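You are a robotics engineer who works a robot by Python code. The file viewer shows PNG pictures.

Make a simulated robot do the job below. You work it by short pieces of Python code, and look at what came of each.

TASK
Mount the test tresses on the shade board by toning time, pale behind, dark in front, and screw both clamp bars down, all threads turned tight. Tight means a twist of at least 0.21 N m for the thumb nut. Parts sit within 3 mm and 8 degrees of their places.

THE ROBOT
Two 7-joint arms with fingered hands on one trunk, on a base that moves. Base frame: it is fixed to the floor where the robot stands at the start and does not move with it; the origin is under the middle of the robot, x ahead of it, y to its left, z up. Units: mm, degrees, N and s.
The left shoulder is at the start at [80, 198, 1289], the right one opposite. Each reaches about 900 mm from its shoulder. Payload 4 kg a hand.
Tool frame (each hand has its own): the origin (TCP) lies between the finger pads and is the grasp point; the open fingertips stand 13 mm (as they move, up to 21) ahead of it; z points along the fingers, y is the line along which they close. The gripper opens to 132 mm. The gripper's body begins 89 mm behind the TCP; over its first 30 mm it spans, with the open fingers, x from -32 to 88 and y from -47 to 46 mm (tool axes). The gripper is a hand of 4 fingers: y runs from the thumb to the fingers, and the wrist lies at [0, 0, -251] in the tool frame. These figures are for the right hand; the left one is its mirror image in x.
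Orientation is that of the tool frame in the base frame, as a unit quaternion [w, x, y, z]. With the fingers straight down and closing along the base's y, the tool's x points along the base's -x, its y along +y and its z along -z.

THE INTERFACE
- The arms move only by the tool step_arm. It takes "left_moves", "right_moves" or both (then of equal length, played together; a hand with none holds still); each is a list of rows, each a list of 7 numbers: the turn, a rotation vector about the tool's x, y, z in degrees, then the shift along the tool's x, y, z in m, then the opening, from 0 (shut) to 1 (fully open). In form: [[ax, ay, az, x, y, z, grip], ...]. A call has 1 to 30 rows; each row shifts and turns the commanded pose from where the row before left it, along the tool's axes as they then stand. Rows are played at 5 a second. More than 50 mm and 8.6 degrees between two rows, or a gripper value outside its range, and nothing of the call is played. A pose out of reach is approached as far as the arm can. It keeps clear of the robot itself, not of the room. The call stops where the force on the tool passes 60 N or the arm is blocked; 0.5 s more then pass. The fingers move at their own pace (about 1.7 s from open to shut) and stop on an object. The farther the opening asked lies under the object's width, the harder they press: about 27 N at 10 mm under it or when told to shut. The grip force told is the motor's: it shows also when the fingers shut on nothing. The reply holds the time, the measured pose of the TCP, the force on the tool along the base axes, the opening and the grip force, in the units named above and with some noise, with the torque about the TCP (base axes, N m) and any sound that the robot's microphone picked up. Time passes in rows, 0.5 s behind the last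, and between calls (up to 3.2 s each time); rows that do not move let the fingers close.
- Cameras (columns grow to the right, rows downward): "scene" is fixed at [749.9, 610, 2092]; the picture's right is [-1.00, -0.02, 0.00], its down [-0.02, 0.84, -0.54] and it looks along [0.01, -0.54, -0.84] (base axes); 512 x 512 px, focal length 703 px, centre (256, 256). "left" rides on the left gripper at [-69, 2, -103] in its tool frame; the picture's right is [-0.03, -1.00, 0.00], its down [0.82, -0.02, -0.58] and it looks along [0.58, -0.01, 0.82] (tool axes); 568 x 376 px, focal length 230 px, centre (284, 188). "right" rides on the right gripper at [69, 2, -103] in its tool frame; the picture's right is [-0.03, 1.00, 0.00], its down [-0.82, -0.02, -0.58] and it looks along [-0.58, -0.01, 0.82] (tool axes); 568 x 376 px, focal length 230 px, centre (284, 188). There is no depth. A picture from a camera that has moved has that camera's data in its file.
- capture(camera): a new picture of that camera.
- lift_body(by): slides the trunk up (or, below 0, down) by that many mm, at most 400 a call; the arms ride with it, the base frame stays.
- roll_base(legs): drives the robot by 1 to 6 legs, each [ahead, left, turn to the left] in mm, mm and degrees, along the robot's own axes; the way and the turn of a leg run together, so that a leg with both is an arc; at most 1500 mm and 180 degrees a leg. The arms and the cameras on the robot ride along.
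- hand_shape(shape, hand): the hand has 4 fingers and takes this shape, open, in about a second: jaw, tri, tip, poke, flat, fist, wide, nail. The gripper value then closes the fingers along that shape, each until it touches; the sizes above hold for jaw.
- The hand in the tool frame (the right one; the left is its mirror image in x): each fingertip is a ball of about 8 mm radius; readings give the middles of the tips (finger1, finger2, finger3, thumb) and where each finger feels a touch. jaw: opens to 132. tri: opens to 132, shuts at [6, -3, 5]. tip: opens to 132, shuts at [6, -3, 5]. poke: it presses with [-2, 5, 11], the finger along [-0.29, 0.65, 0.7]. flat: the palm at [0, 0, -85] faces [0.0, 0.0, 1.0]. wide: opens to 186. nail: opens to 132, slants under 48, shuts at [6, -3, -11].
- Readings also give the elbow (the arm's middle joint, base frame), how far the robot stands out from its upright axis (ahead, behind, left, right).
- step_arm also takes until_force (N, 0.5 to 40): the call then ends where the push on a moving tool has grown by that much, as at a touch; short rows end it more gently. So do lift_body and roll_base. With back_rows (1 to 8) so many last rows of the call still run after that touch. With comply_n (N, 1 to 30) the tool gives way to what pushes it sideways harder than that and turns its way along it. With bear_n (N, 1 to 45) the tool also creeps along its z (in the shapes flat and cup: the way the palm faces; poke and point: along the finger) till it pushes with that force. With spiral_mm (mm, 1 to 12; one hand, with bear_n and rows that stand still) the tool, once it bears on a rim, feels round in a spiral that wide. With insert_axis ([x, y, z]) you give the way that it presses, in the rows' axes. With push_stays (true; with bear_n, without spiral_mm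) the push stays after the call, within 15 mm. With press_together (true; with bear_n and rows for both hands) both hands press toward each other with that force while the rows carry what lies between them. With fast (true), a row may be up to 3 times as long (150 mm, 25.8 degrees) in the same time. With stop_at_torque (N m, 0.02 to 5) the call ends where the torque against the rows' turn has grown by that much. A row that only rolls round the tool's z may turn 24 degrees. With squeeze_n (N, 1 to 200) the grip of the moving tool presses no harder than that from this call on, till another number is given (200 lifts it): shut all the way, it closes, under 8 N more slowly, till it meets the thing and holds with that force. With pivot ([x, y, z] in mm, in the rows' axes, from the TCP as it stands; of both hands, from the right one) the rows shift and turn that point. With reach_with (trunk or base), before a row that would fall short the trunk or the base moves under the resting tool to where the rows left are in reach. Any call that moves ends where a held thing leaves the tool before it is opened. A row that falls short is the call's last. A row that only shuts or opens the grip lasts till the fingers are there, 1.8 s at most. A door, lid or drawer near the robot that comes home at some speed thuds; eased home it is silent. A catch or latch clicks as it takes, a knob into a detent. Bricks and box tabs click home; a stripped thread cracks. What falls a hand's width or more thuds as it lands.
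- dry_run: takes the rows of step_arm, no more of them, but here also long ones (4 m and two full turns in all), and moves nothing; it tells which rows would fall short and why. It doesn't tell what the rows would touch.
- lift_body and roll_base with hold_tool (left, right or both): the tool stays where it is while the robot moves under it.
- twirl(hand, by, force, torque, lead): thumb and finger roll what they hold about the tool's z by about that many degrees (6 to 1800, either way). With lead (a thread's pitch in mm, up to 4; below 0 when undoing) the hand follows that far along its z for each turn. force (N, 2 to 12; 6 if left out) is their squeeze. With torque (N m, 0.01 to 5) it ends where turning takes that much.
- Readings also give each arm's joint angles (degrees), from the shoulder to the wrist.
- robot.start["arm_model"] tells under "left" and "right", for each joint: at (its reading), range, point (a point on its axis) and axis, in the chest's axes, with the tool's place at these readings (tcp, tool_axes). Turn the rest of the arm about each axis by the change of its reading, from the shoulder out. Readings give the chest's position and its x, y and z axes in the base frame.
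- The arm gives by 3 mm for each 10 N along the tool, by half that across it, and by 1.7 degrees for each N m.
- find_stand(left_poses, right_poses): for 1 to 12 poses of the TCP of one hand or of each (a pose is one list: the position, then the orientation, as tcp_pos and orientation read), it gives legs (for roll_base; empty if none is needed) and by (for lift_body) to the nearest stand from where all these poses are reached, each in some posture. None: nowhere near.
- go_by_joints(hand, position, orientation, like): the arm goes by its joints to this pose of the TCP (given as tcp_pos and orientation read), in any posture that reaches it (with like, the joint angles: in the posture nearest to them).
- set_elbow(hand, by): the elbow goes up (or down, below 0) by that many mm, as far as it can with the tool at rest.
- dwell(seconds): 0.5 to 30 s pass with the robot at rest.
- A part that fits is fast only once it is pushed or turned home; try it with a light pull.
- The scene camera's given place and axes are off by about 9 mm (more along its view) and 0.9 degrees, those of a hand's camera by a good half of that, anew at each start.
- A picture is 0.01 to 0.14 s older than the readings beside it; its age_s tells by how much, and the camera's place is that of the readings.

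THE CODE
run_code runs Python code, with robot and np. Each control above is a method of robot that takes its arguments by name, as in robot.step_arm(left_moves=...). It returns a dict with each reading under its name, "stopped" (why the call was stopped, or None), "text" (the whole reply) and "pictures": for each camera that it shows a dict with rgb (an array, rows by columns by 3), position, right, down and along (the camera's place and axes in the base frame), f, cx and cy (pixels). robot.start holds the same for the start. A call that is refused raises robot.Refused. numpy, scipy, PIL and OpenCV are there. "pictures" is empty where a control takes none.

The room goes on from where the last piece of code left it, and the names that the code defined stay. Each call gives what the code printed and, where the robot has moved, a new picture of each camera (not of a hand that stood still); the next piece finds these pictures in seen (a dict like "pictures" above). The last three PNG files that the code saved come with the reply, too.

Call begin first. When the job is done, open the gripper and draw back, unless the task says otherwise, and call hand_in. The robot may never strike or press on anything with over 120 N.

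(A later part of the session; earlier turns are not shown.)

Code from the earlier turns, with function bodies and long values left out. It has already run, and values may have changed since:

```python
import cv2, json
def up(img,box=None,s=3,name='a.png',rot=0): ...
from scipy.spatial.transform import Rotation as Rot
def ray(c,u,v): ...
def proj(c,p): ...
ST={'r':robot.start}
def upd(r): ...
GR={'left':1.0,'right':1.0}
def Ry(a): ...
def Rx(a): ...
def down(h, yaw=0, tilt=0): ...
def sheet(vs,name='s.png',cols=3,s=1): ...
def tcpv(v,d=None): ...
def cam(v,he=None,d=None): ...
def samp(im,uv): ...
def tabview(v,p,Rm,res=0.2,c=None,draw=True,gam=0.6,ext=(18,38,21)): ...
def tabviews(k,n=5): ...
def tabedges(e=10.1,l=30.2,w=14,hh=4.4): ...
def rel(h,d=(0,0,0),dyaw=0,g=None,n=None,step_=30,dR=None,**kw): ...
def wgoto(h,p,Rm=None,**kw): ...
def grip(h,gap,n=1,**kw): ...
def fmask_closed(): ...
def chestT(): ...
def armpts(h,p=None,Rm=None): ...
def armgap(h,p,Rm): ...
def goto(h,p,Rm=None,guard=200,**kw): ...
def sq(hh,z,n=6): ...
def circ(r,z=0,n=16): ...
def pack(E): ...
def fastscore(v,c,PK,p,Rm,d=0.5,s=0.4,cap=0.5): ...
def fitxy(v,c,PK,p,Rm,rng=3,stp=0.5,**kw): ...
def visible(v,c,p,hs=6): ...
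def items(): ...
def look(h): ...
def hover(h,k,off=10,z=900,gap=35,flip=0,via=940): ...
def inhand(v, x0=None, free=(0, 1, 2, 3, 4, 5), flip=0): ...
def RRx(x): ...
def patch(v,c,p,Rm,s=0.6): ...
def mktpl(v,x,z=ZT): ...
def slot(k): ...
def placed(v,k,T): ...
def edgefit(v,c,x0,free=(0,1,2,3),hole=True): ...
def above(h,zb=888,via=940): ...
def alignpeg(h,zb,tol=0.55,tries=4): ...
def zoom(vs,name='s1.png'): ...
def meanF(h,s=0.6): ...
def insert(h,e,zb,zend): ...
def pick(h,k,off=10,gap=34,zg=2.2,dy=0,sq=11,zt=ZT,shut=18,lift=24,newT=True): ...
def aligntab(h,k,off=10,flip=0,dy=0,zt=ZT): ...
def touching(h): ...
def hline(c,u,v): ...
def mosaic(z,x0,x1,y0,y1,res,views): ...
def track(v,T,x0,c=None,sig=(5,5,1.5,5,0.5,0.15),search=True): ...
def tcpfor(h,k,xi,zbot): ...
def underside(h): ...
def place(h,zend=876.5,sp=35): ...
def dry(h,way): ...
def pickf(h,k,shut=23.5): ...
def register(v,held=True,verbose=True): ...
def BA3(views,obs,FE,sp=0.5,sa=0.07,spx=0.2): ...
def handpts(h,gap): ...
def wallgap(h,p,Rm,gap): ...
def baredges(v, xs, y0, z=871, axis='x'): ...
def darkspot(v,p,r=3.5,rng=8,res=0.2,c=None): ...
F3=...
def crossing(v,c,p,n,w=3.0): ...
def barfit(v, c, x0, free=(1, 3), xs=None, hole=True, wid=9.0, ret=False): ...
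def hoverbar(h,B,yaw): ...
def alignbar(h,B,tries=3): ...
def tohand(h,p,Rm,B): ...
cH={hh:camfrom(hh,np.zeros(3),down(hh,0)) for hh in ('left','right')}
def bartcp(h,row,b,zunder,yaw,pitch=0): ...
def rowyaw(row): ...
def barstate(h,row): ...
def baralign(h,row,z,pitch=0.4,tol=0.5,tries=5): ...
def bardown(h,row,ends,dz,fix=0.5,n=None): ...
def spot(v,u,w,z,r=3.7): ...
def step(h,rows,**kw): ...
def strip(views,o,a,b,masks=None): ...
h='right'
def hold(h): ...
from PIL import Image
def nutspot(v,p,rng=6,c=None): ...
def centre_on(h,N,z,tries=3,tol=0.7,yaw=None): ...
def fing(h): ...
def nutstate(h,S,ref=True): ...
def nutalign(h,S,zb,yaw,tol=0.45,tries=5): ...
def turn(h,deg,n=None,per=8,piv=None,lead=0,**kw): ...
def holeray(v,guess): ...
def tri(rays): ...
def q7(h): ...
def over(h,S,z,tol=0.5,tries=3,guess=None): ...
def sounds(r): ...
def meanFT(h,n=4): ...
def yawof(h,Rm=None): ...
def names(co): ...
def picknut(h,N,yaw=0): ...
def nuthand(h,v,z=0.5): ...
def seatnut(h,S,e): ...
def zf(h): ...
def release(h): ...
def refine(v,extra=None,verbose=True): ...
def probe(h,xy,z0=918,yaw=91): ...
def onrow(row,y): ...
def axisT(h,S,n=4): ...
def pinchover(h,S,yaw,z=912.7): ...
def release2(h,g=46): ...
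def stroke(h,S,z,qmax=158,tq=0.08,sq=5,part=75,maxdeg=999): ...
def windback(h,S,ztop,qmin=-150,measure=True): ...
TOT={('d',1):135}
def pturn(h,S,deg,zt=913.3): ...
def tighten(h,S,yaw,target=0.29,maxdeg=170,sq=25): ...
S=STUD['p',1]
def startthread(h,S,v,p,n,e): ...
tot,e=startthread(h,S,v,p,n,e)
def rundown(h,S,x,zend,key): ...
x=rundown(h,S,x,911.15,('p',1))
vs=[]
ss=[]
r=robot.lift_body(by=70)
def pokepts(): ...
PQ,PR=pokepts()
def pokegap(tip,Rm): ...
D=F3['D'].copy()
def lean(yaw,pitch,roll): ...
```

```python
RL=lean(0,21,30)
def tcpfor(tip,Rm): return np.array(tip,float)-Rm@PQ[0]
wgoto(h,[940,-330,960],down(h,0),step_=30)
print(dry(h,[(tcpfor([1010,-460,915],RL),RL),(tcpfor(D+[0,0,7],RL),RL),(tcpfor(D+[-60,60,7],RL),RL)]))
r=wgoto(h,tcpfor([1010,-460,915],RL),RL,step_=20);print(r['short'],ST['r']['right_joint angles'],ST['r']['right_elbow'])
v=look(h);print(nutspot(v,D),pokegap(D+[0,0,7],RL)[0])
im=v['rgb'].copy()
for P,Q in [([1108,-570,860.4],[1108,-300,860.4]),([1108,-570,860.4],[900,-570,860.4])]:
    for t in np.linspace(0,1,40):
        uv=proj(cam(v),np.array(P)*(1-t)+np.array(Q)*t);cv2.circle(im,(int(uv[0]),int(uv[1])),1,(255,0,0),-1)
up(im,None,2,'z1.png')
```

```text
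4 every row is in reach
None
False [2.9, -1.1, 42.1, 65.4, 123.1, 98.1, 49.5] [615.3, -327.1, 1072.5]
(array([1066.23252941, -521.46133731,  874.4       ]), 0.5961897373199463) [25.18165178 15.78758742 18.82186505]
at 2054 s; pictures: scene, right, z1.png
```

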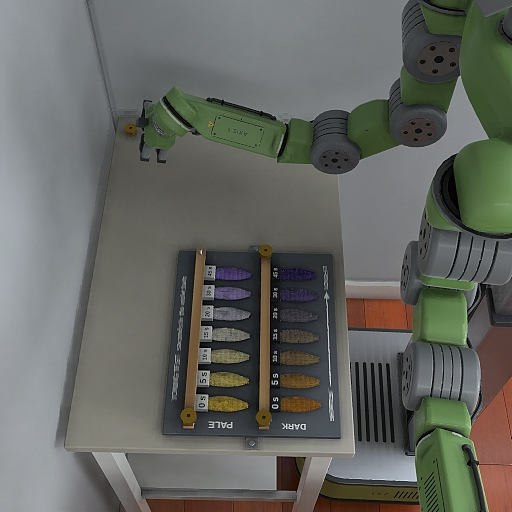

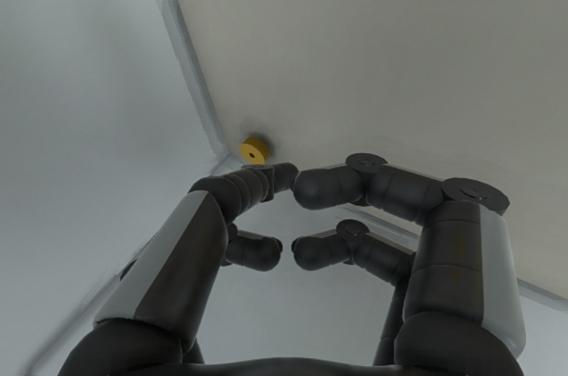

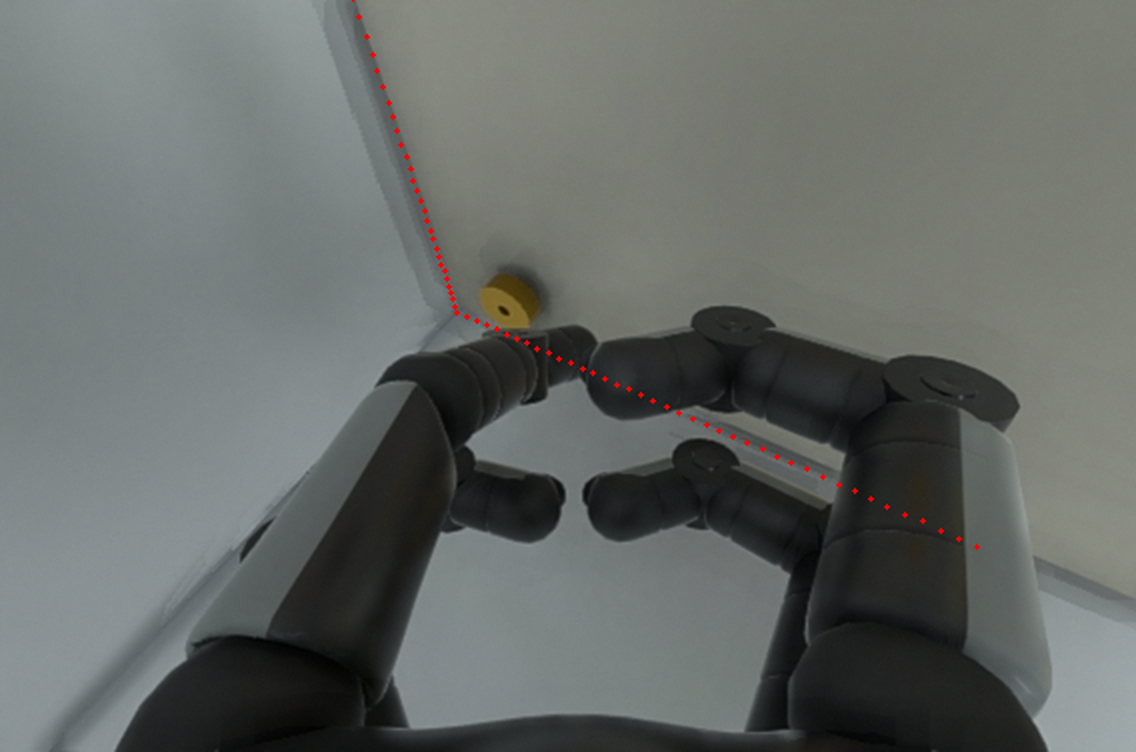

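```python
def tipnow(h):
    v=look(h);p,Rm=tcpv(v);return p+Rm@np.array(ST['r'][h+'_fingertips'][3]),v
r=wgoto(h,tcpfor(D+[0,0,20],RL),RL,step_=8,until_force=3);print(r['stopped'],r['short'])
for i in range(3):
    t,v=tipnow(h);d=D+[0.5,-0.5,12]-t;print(t.round(1),d.round(1))
    if abs(d).max()<0.7: break
    rel(h,d*0.85,step_=4,until_force=3)
for i in range(8):
    r=rel(h,(0,0,-1.2),until_force=2);F=meanF(h);print(F,touching(h))
    if F[2]>1.0: break
t,v=tipnow(h);print(t.round(1))
up(v['rgb'],(200,100,380,250),6,'z1.png')
```

```text
None False
[1067.5 -522.8  892.1] [-0.8  0.7 -5.7]
[1067.4 -521.6  887. ] [-0.7 -0.4 -0.6]
[1067.1 -522.1  886.7] [-0.4  0.  -0.3]
[ 0.   -0.27  0.24] []
[-0.16  0.22  0.01] []
[ 0.16 -0.29  0.14] []
[ 0.15 -0.08  0.51] [(3, [1.3, 0.9, 15.8])]
[0.1  0.19 1.13] [(3, [0.6, 0.5, 16.0])]
[1067.4 -522.8  882.6]
at 2068 s; pictures: scene, right, z1.png
```

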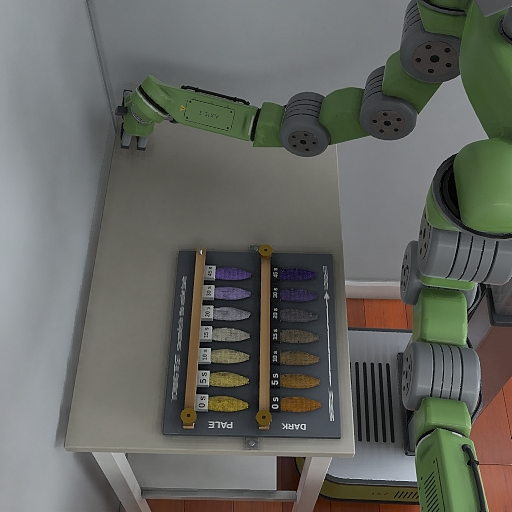

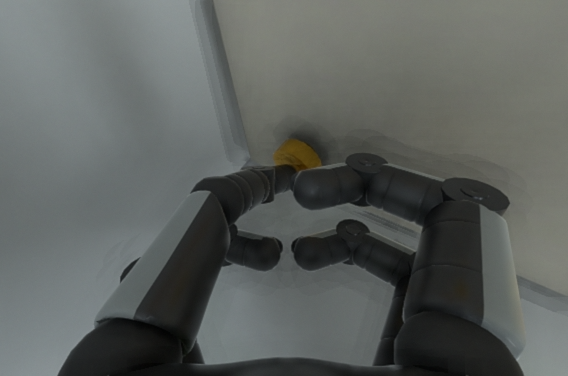

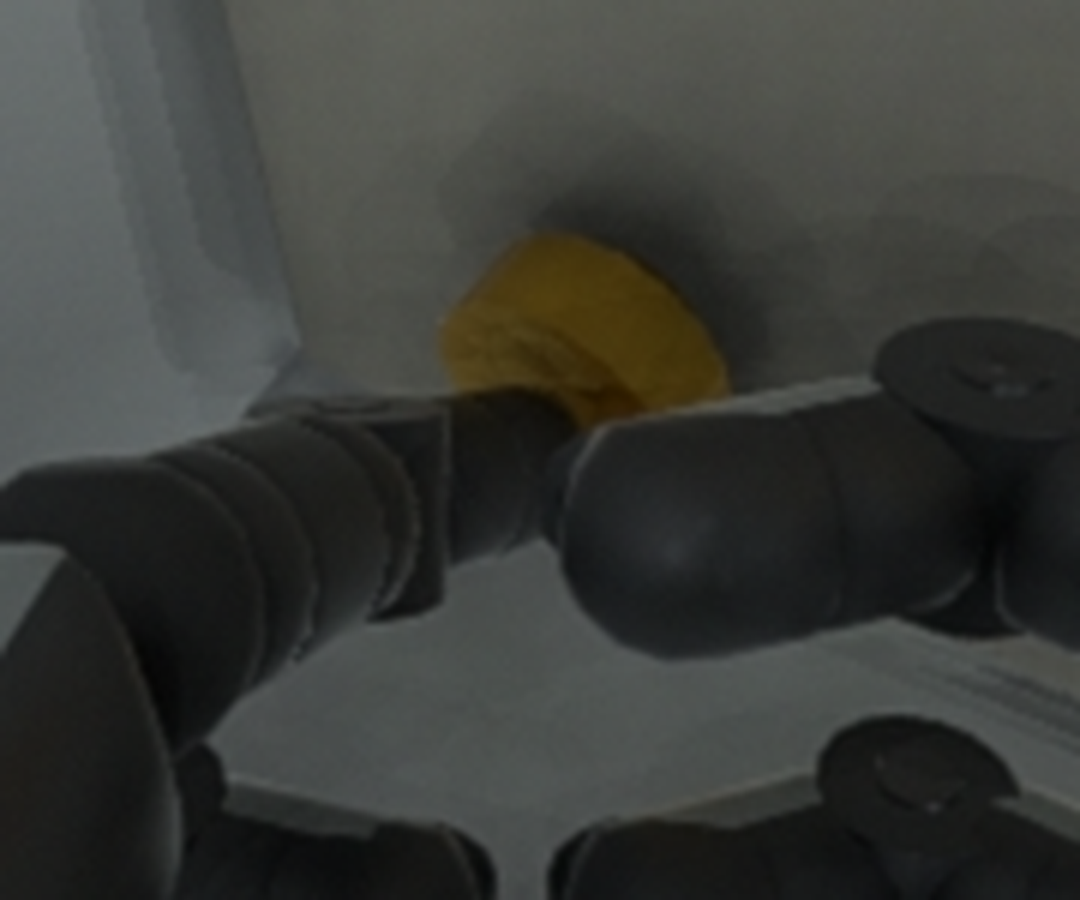

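```python
u=np.array([-.62,.78,0]);vs=[v]
for i in range(5):
    F=meanF(h);dz=float(np.clip((F[2]-1.5)*0.4,-0.6,0.6))
    r=rel(h,u*5+[0,0,dz],step_=2,until_force=4);t,v=tipnow(h);vs.append(v);print(t.round(1),meanF(h),touching(h),r['stopped'] and 'stop')
sheet([w['rgb'][110:210,230:360] for w in vs],'z1.png',3,4)
```

```text
[1063.3 -517.7  883.7] [0.06 0.5  0.19] [] None
[1060.5 -512.4  882. ] [ 0.   -0.13  2.  ] [(3, [2.7, 1.7, 11.5])] None
[1058.3 -509.   882.4] [0.81 0.35 0.92] [(3, [-0.6, -0.4, 14.6])] None
[1054.9 -506.1  883.5] [ 0.32 -0.22 -0.14] [] None
[1051.3 -501.6  881.4] [-0.24 -0.3   2.45] [(3, [-0.6, 1.0, 13.7])] None
at 2082 s; pictures: scene, right, z1.png
```

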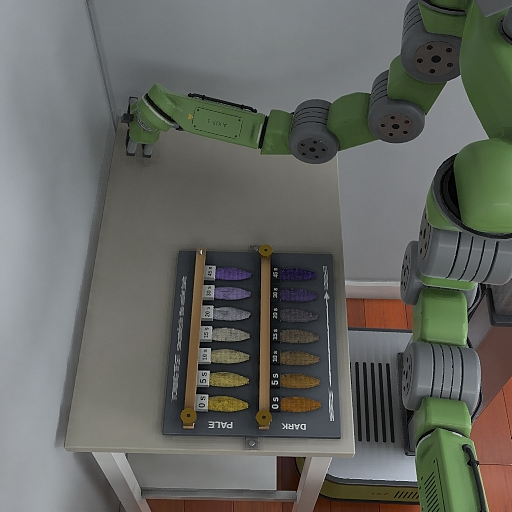

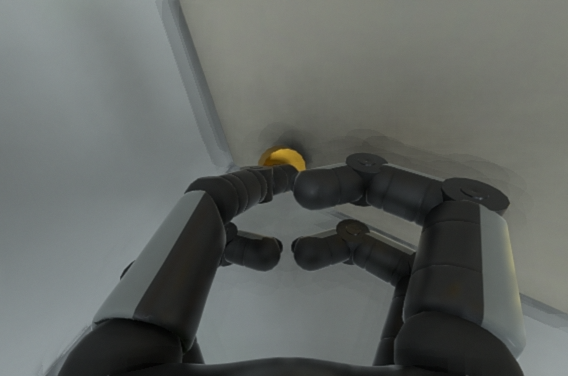

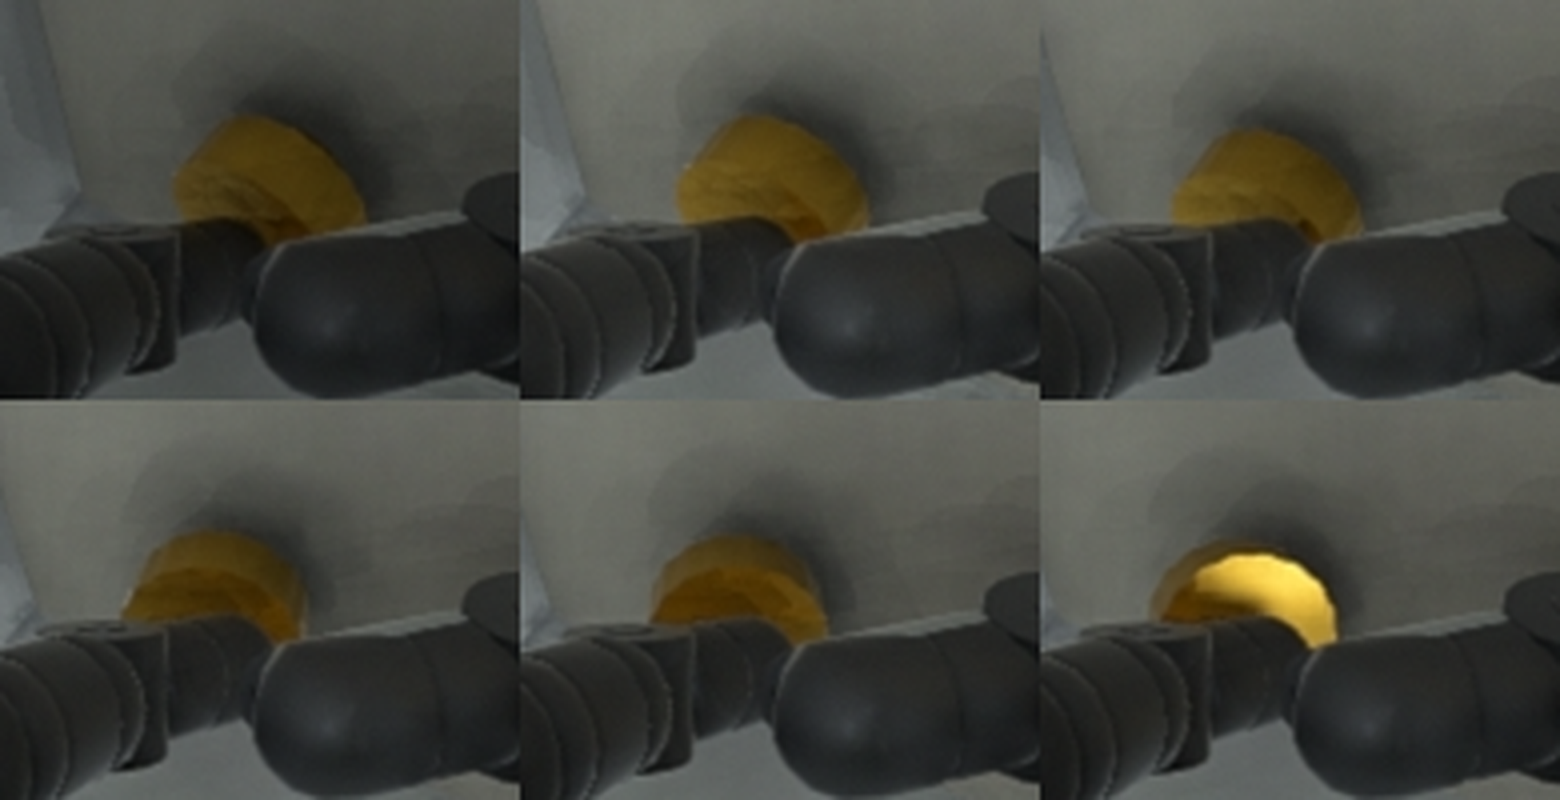

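```python
rel(h,(0,0,3),step_=1);rel(h,(0,0,5),step_=2)
rel(h,(-25,25,18),step_=10)
v=look(h);r=nutspot(v,D+[-8,10,0],rng=14);print(r)
up(v['rgb'],(200,100,380,250),6,'z1.png')
```

```text
(array([1066.63760448, -522.42338203,  874.4       ]), 0.6827927231788635)
at 2086 s; pictures: scene, right, z1.png
```

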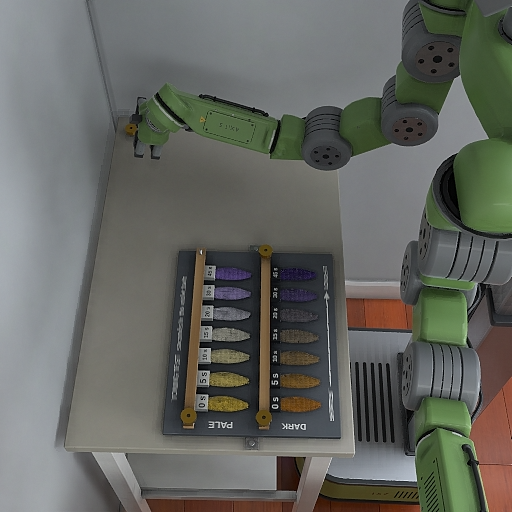

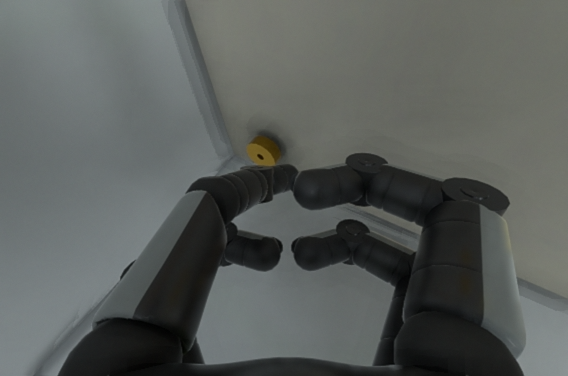

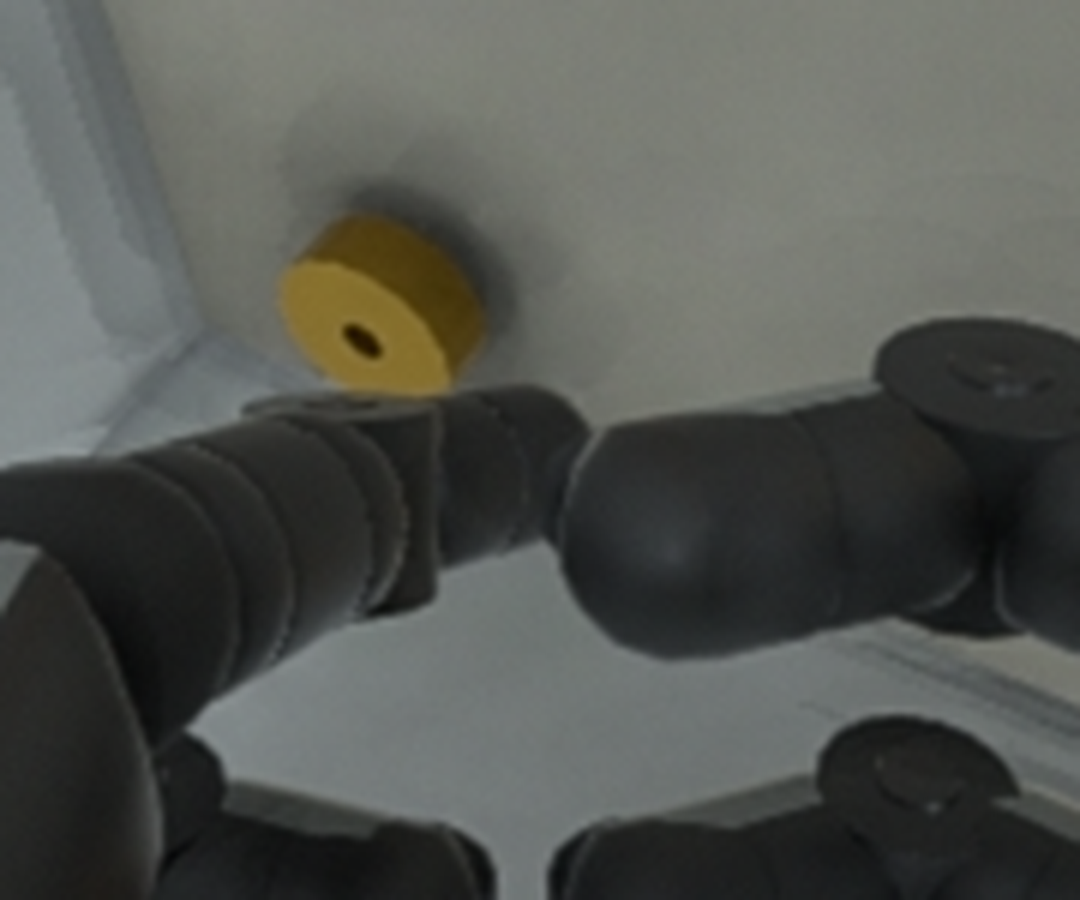

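```python
c=cH[h]
def onx(u,w,xtool):
    o,d=ray(c,u,w);t=(-xtool-o[0])/d[0];q=o+t*d;return np.array([-q[0],q[1],-q[2]]).round(1)
for xt in (26,28): print('distal',onx(365,161,xt),'middle',onx(475,191,xt+1),'tip',onx(320,190,18))
for xt in (-10,-8): print('far distal',onx(352,227,xt))
print('thumb distal',onx(262,185,6),onx(262,185,8),'thumb middle',onx(212,198,12),onx(212,198,14))
im=cv2.resize(v['rgb'],None,fx=2,fy=2)
for q,r_ in zip(PQ[:16],PR[:16]):
    w=np.array([-q[0],q[1],-q[2]]);uv=proj(c,w);dep=(w-c['position'])@c['along']
    if dep>10: cv2.circle(im,(int(uv[0]*2),int(uv[1]*2)),int(2*230*r_/dep),(255,0,0),1)
Image.fromarray(im).save('z1.png')
```

```text
distal [ 26.   30.8 -25.4] middle [ 27.   57.8 -47.6] tip [ 18.   12.9 -33. ]
distal [ 28.   29.4 -29. ] middle [ 29.   55.1 -50.2] tip [ 18.   12.9 -33. ]
far distal [-10.   31.1 -25.1]
far distal [ -8.   30.3 -27.1]
thumb distal [  6.  -12.  -11.3] [  8.  -11.7 -14.2] thumb middle [ 12. -31. -29.] [ 14.  -29.9 -31.6]
at 2086 s; pictures: z1.png
```

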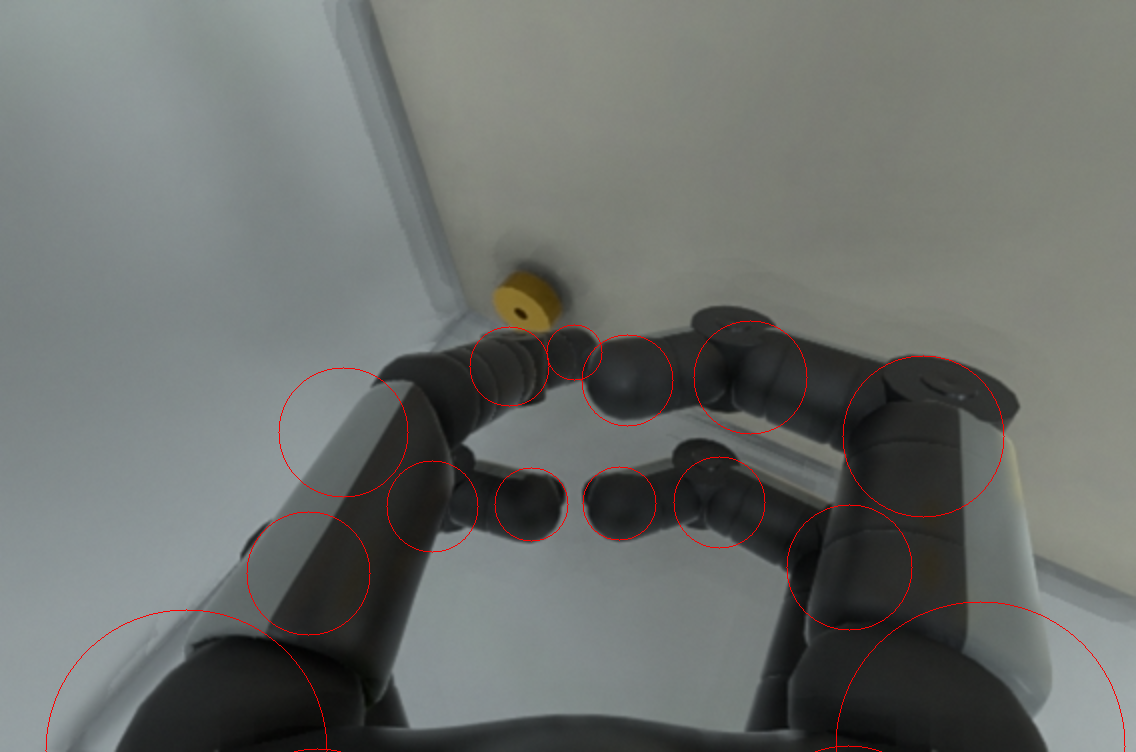

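```python
def pokepts():
    a,b,cc=np.array([0,0.4,5.6]),np.array([7,-12,-12]),np.array([13,-31,-31])
    pts=[(a,8),((0.7,0.6,13),3)]+[(a+(b-a)*t,7.5) for t in (.25,.5,.75)]+[(b,10),((b+cc)/2,9),(cc,12),((18,-36,-90),13)]
    for x,sy in ((18,1),(-18,1),(-18,-1)):
        pts+=[((x,sy*10.5,-33),9),((x,sy*30,-28),11),((x,sy*56,-49),13),((x,sy*36,-90),13)]
    for x in (-25,25):
        for y in (-37,37): pts+=[((x,y,-100),11),((x,y,-170),13)]
    pts+=[((75,0,-110),28),((-45,0,-135),25),((0,0,-200),48),((0,0,-255),62)]
    return np.array([p for p,r in pts],float),np.array([r for p,r in pts])
PQ,PR=pokepts()
def nutdist(w,D):
    rad=np.hypot(w[:,0]-D[0],w[:,1]-D[1])-14;ver=w[:,2]-874.4
    return np.where(ver<0,rad,np.where(rad<0,ver,np.hypot(rad,ver)))-PR,rad,ver
def hooksearch(D,phis,yaws=range(-30,51,10)):
    out={}
    for phi in phis:
        u=np.array([np.cos(np.radians(phi)),np.sin(np.radians(phi)),0]);res=[]
        for yaw in yaws:
            for pi in range(6,37,3):
                for ro in range(0,43,3):
                    Rm=lean(yaw,pi,ro);W=(PQ-PQ[0])@Rm.T
                    for z in (872,874,876):
                        for s in np.arange(18,34,1.):
                            w=W+np.r_[D[:2],z]+u*s;dd,rad,ver=nutdist(w,D)
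                            if dd.min()>0: break
                        else: continue
                        k=dd.argmin();ang=np.degrees(np.arctan2(max(ver[k],0),rad[k]));cp=np.degrees(np.arctan2(w[k,1]-D[1],w[k,0]-D[0]))
                        w=w+u*2;g=np.array([(1108-w[:,0]-PR).min(),(w[:,1]-PR+570).min(),(w[:,2]-PR).min()-860.4])
                        if ang<30 and k<6: res.append((min(g[0],g[1],g[2]+3),yaw,pi,ro,z,s,k,round(ang),round(cp),g.round(1)))
        res.sort(key=lambda t:-t[0]);out[phi]=res[:3];print(phi);[print('  ',t[1:]) for t in res[:3]]
    return out
D=np.array([1066.4,-521.8,874.4])
HS=hooksearch(D,(-10,-30,-50,-70,-90))
```

```text
-10
   (0, 33, 30, 874, np.float64(25.0), np.int64(2), 25, -15, array([7. , 9.5, 3.7]))
   (0, 30, 30, 874, np.float64(24.0), np.int64(2), 29, -15, array([ 6.2, 10. ,  4.6]))
   (10, 36, 24, 874, np.float64(24.0), np.int64(2), 27, -17, array([6.1, 7.3, 4.6]))
-30
   (0, 24, 33, 876, np.float64(22.0), np.int64(0), 11, -30, array([7. , 7.1, 6.6]))
   (0, 24, 36, 876, np.float64(22.0), np.int64(0), 11, -30, array([ 7. , 11.2,  4.3]))
   (0, 27, 33, 876, np.float64(22.0), np.int64(0), 11, -30, array([9. , 6.8, 6.3]))
-50
   (10, 24, 36, 876, np.float64(22.0), np.int64(0), 11, -50, array([7.8, 8.9, 3.6]))
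   (10, 24, 33, 874, np.float64(22.0), np.int64(0), 0, -50, array([7.8, 6.1, 4.6]))
   (10, 24, 33, 876, np.float64(22.0), np.int64(0), 11, -50, array([7.8, 6.1, 6.6]))
-70
   (10, 18, 39, 876, np.float64(22.0), np.int64(0), 11, -70, array([9.6, 8.3, 3.9]))
   (20, 21, 39, 876, np.float64(22.0), np.int64(0), 11, -70, array([6.2, 8.4, 3.2]))
   (30, 27, 36, 876, np.float64(22.0), np.int64(0), 11, -70, array([6.2, 6.7, 3. ]))
-90
   (20, 15, 39, 876, np.float64(22.0), np.int64(0), 11, -90, array([7.8, 7.8, 6.4]))
   (10, 15, 39, 876, np.float64(22.0), np.int64(0), 11, -90, array([10.1,  7.5,  5.6]))
   (20, 18, 39, 876, np.float64(22.0), np.int64(0), 11, -90, array([11. ,  7.4,  5.3]))
at 2086 s; pictures: none, as the robot has not moved
```

```python
RL=lean(10,19,38);phi=np.radians(-68);ub=np.array([np.cos(phi),np.sin(phi),0])
T0=np.r_[D[:2],875.0]+ub*24.5
print(pokegap(T0,RL)[0],pokegap(T0+[0,0,16],RL)[0],nutdist((PQ-PQ[0])@RL.T+T0,D)[0].min())
print(dry(h,[(tcpfor(D+[-20,20,25],RL),RL),(tcpfor(T0+[0,0,18],RL),RL),(tcpfor(T0,RL),RL)]))
r=wgoto(h,tcpfor(D+[-20,20,25],RL),RL,step_=8);print(r['short'])
r=wgoto(h,tcpfor(T0+[-3,4,18],RL),RL,step_=5,until_force=2.5);print(r['stopped'],r['short']);assert not r['stopped']
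for i in range(3):
    t,v=tipnow(h);d=T0+[0,0,14]-t;print(t.round(1),d.round(1),np.degrees(Rot.from_matrix(RL@tcpv(v)[1].T).as_rotvec()).round(1))
    if abs(d).max()<0.8: break
    r=rel(h,d*0.8,step_=3,until_force=2.5);assert not r['stopped']
for i in range(5):
    t,v=tipnow(h);d=T0-t;F=meanF(h);print(t.round(1),F,touching(h))
    if d[2]>-0.6 or np.linalg.norm(F)>1.2: break
    r=rel(h,[d[0]*.5,d[1]*.5,max(d[2],-4)],step_=2,until_force=2.5)
    if r['stopped']: break
up(v['rgb'],(200,100,380,250),6,'z1.png')
```

```text
[10.60915366  7.16983836  3.47019443] [10.60915366  7.16983836 19.47019443] 2.184011557374358
3 every row is in reach
None
False
None False
[1070.9 -540.8  893.3] [ 4.7 -3.7 -4.3] [-0.3  0.2 -0.3]
[1074.4 -543.8  889.1] [ 1.1 -0.7 -0.1] [-0.3  0.2 -0.3]
[1077.3 -544.9  889.4] [-1.7  0.4 -0.4] [-0.3  0.2 -0.2]
[1075.8 -543.8  888.6] [-0.16  0.29  0.07] []
[1075.8 -543.4  884.8] [-0.24  0.25 -0.52] []
[1075.7 -544.2  881.3] [ 0.   -0.26 -0.05] []
[1075.1 -545.2  877.4] [ 0.13 -0.42  0.17] []
[1074.5 -544.7  874.9] [ 0.26 -0.31 -0.54] []
at 2103 s; pictures: scene, right, z1.png
```

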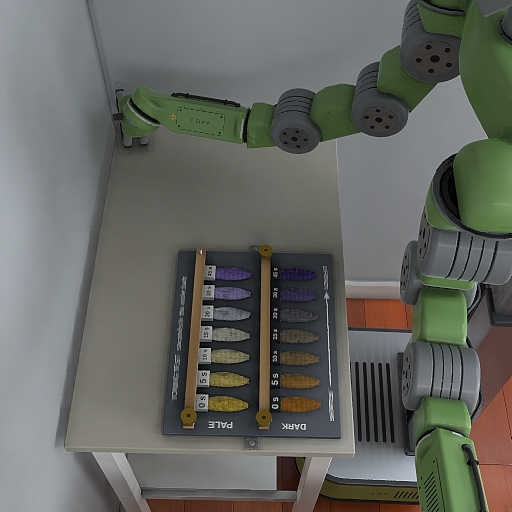

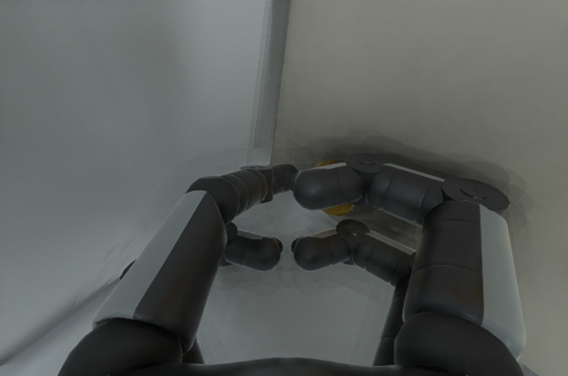

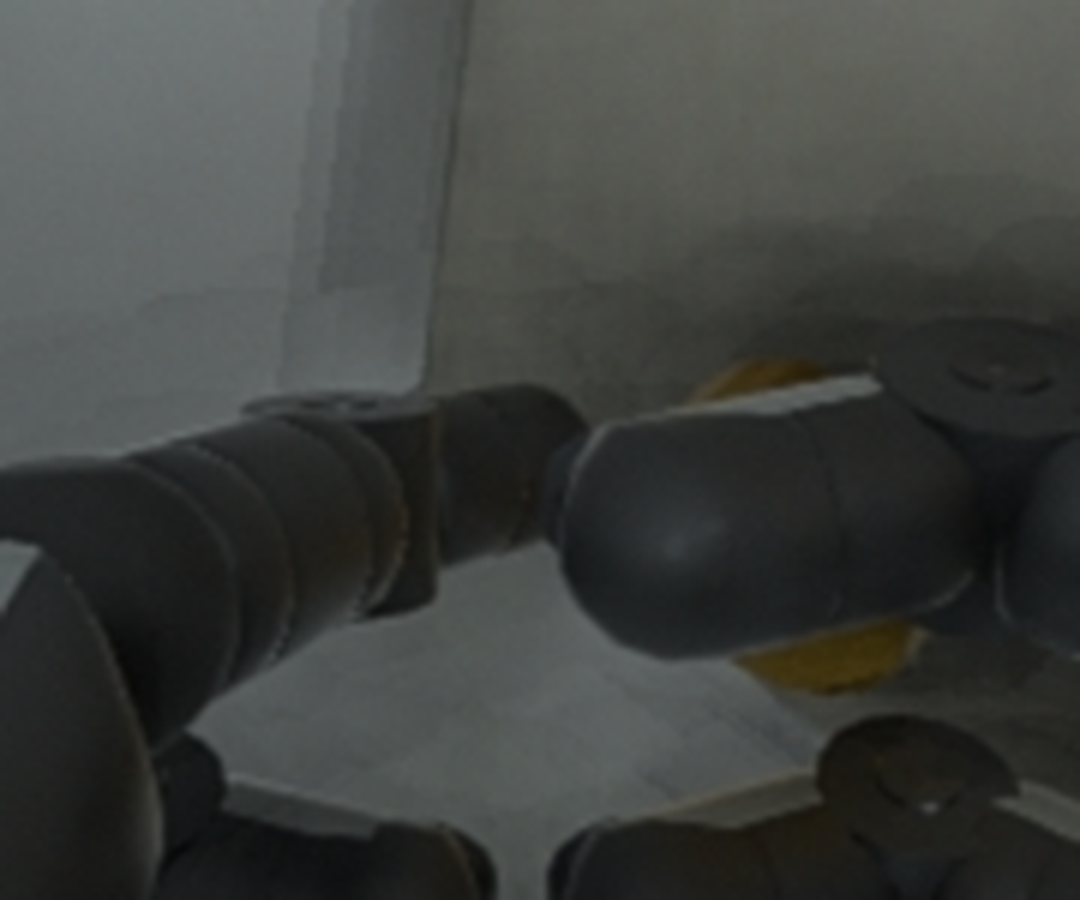

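```python
vs=[v];u=-ub;T=T0.copy()
for i,(ro,z) in enumerate([(38,874.5),(36,873.5),(34,872.5),(32,872),(32,872)]):
    T=T+u*6.5;T[2]=z;RL=lean(10,19,ro);print(pokegap(T,RL)[0].round(1),end=' ')
    t,v=tipnow(h);dR=RL@tcpv(v)[1].T
    r=rel(h,tcpfor(T,RL)-tcpv(v)[0],dR=dR,n=4,until_force=3);t,v=tipnow(h);vs.append(v);print(t.round(1),meanF(h),touching(h),r['stopped'] and 'stop')
    if r['stopped']: break
sheet([w['rgb'][130:240,250:390] for w in vs],'z1.png',3,4)
```

```text
[13.  13.2  3. ] [1073.  -538.5  873.3] [ 0.03 -0.25  0.08] [] None
[15.5 17.6  4.2] [1071.2 -532.1  875.7] [0.2  0.05 0.31] [] None
[17.9 21.   3.1] [1066.5 -525.9  872.5] [ 0.11 -0.32  0.21] [] None
[20.3 24.2  2.4] [1065.5 -520.   871.6] [-0.09 -0.02  0.74] [] None
[22.8 30.3  2.4] [1063.8 -513.7  872.2] [-0.24 -0.32 -0.1 ] [] None
at 2118 s; pictures: scene, right, z1.png
```

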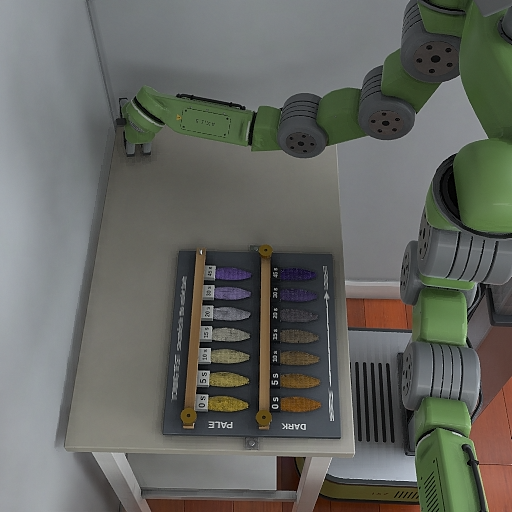

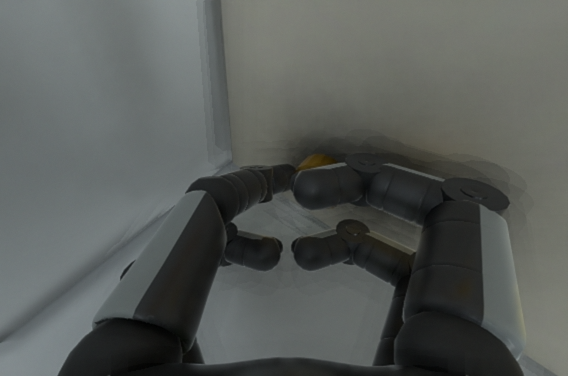

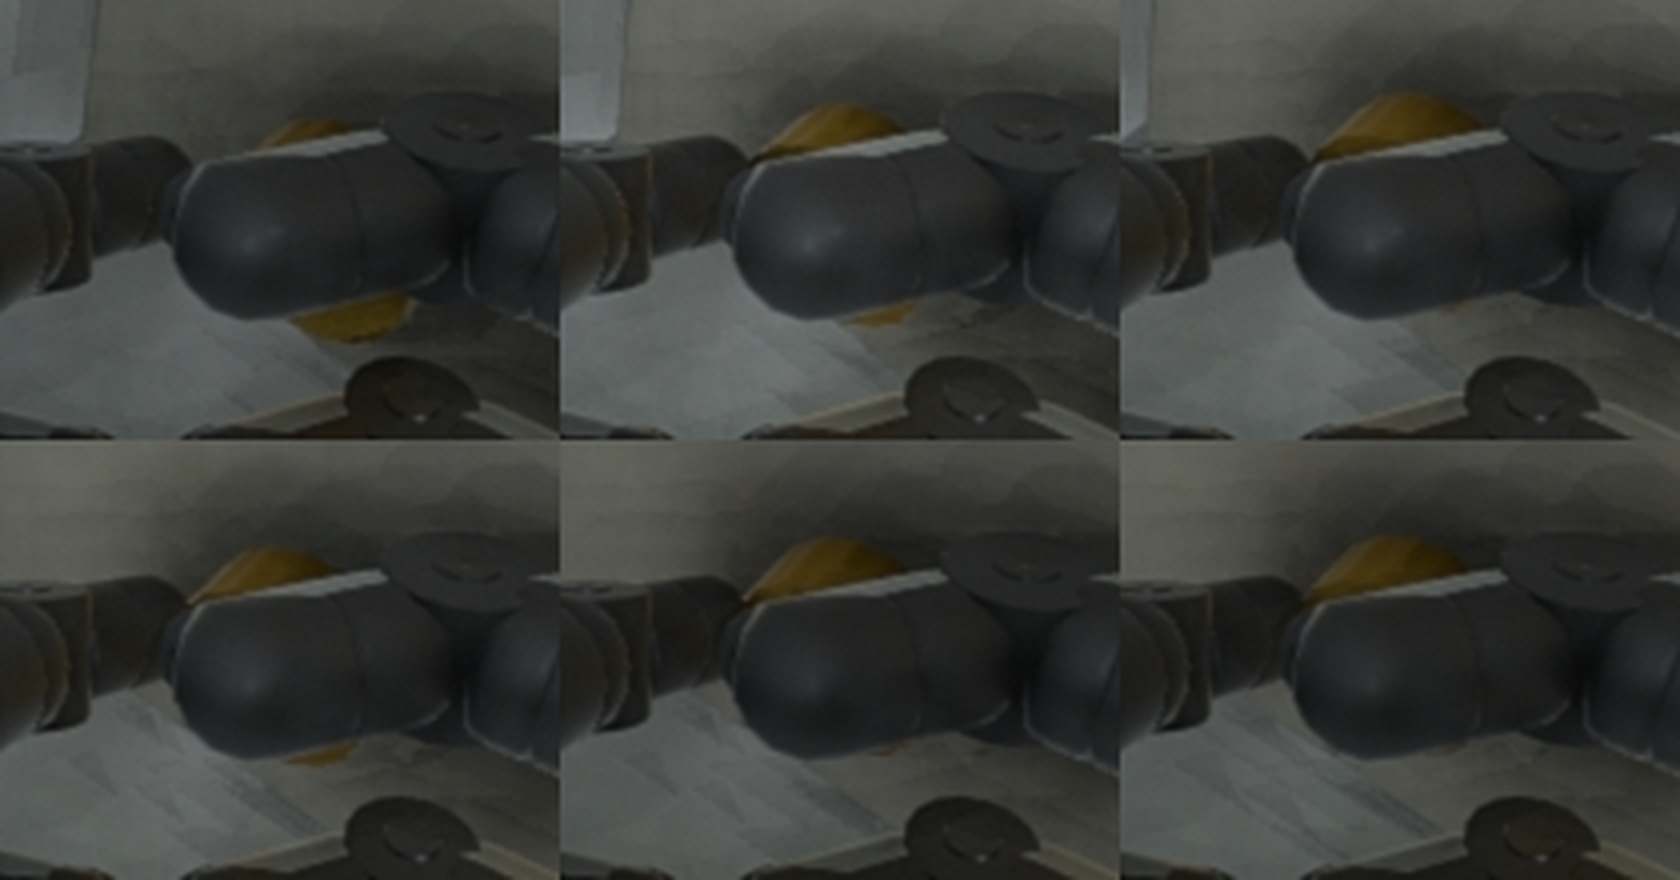

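```python
vs=[v]
for i,(ro,z) in enumerate([(30,872.3),(29,872.3),(28,872.3),(28,872.3)]):
    T=T+u*6.5;T[2]=z;RL=lean(10,19,ro);print(pokegap(T,RL)[0].round(1),end=' ')
    t,v=tipnow(h);dR=RL@tcpv(v)[1].T
    r=rel(h,tcpfor(T,RL)-tcpv(v)[0],dR=dR,n=4,until_force=3);t,v=tipnow(h);vs.append(v);print(t.round(1),meanF(h),touching(h),r['stopped'] and 'stop')
    if r['stopped']: break
rel(h,-u*5,step_=3,until_force=3);rel(h,(0,0,22),step_=6,until_force=3);rel(h,(-35,45,10),step_=12)
v=look(h);r=nutspot(v,np.r_[(T+u*20)[:2],874.4],rng=12);print(r);D=r[0]
sheet([w['rgb'][130:240,250:390] for w in vs+[v]],'z1.png',3,4)
```

```text
[25.2 33.5  2.6] [1061.5 -508.9  872.9] [-0.35  0.47 -0.28] [] None
[27.7 38.2  2.5] [1056.8 -501.9  872.7] [-0.12  0.21  0.02] [] None
[30.1 42.9  2.5] [1056.  -496.4  872.2] [ 0.26 -0.5  -0.29] [] None
[32.5 48.9  2.5] [1052.9 -489.8  873.9] [ 0.16 -0.16 -0.05] [] None
(array([1043.36179838, -473.80063264,  874.4       ]), 0.7093163132667542)
at 2134 s; pictures: scene, right, z1.png
```

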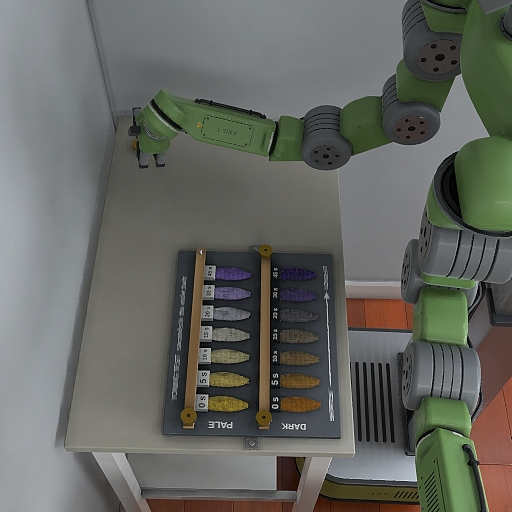

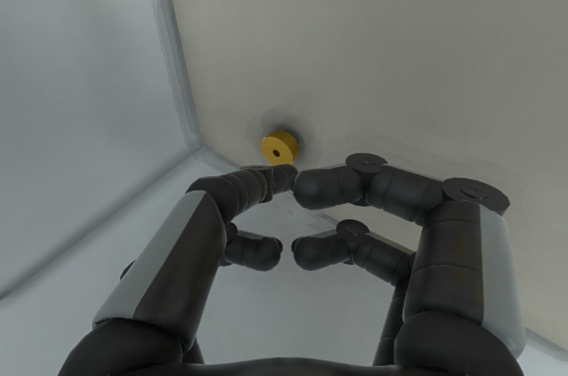

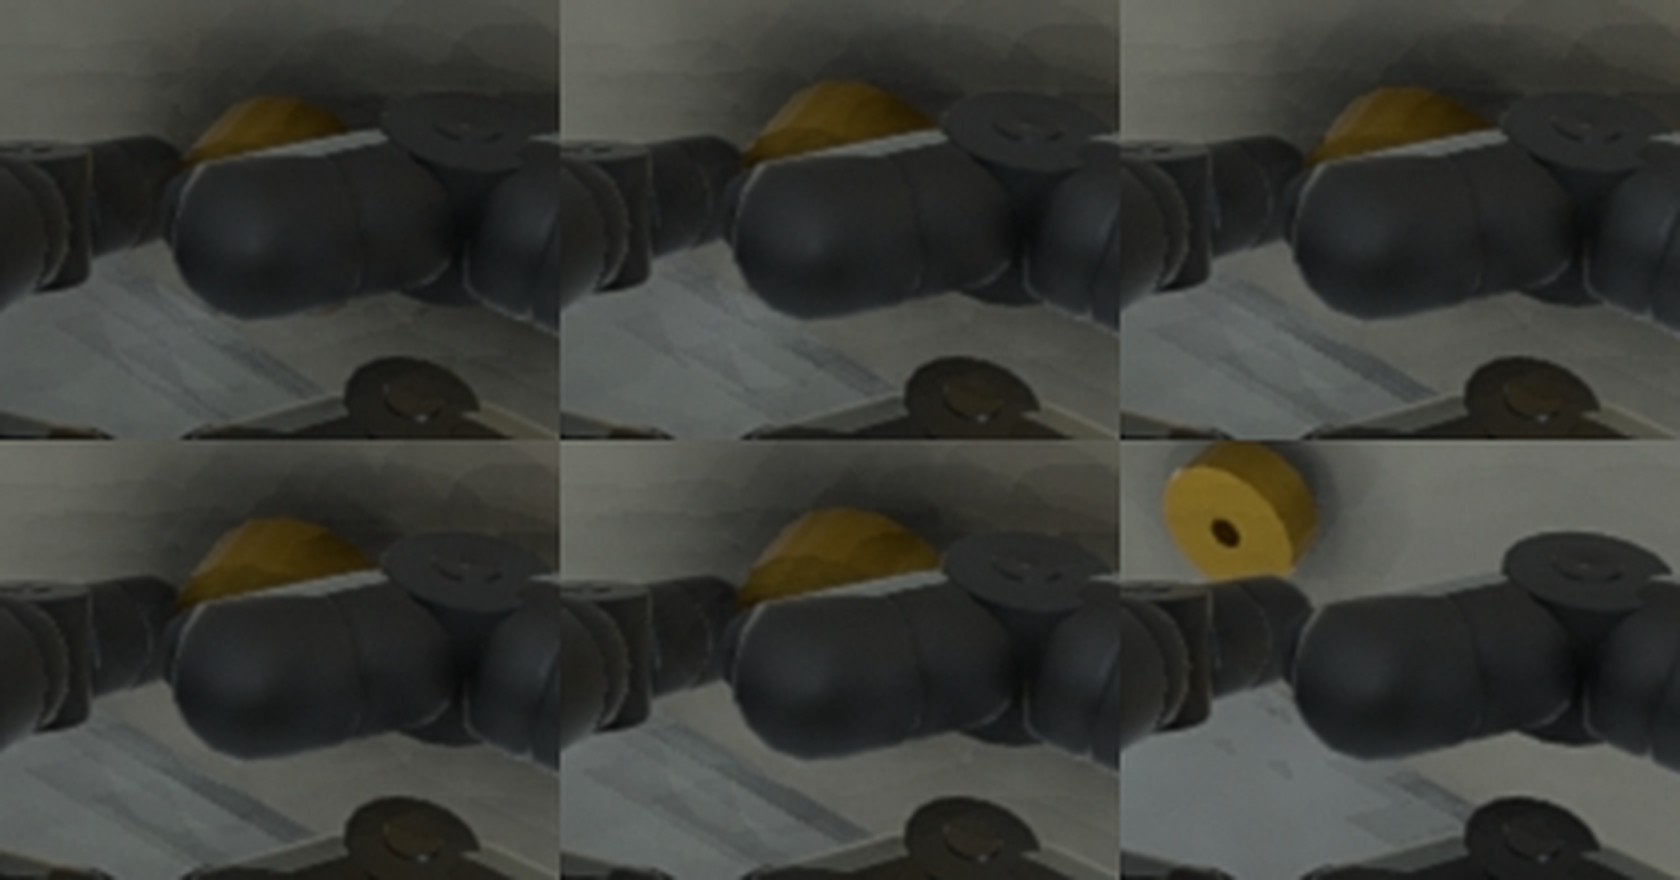

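```python
RL=lean(15,17,27);phi=np.radians(-42);ub=np.array([np.cos(phi),np.sin(phi),0]);u=-ub
T0=np.r_[D[:2],872.6]+ub*25
dd=nutdist((PQ-PQ[0])@RL.T+T0,D)[0];print(pokegap(T0,RL)[0],dd.min(),dd.argmin())
r=wgoto(h,tcpfor(T0+[-3,3,22],RL),RL,step_=8,until_force=3);assert not r['stopped']
for i in range(3):
    t,v=tipnow(h);d=T0+[0,0,16]-t
    if abs(d).max()<0.8: break
    r=rel(h,d*0.75,step_=3,until_force=2.5);assert not r['stopped']
for i in range(6):
    t,v=tipnow(h);d=T0-t;F=meanF(h);print(t.round(1),F,touching(h))
    if d[2]>-0.6 or np.linalg.norm(F)>1.2: break
    r=rel(h,[d[0]*.5,d[1]*.5,max(d[2],-4)],step_=2,until_force=2.5)
    if r['stopped']: break
vs=[v];T=T0.copy()
for i in range(5):
    T=T+u*8;t,v=tipnow(h)
    r=rel(h,(T-t)*[1,1,0.6],n=4,until_force=3);t,v=tipnow(h);vs.append(v);print(t.round(1),touching(h),r['stopped'] and 'stop')
    if r['stopped']: break
rel(h,-u*5,step_=3,until_force=3);rel(h,(0,0,22),step_=6,until_force=3);rel(h,(-45,40,15),step_=12)
v=look(h);r=nutspot(v,np.r_[(T+u*20)[:2],874.4],rng=14);print(r)
sheet([w['rgb'][120:230,250:390] for w in vs],'z1.png',3,4)
```

```text
[18.4365683  50.03176611  2.69957604] 1.3512741209796015 10
[1061.5 -490.6  888.4] [ 0.5  -0.01  0.14] []
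[1060.8 -490.6  884.2] [0.22 0.12 0.14] []
[1061.7 -491.5  880.6] [-0.09  0.16 -0.04] []
[1061.6 -491.7  875.8] [ 0.3  -0.17 -0.12] []
[1062.  -489.6  872.2] [-0.11  0.46  0.64] []
[1057.2 -486.2  873. ] [] None
[1049.3 -478.   873.9] [] None
[1043.5 -476.1  872.6] [] None
[1038.  -469.7  871.7] [] None
[1033.  -462.8  872.5] [] None
(array([1018.76166335, -449.20489794,  874.4       ]), 0.7123103141784668)
at 2164 s; pictures: scene, right, z1.png
```

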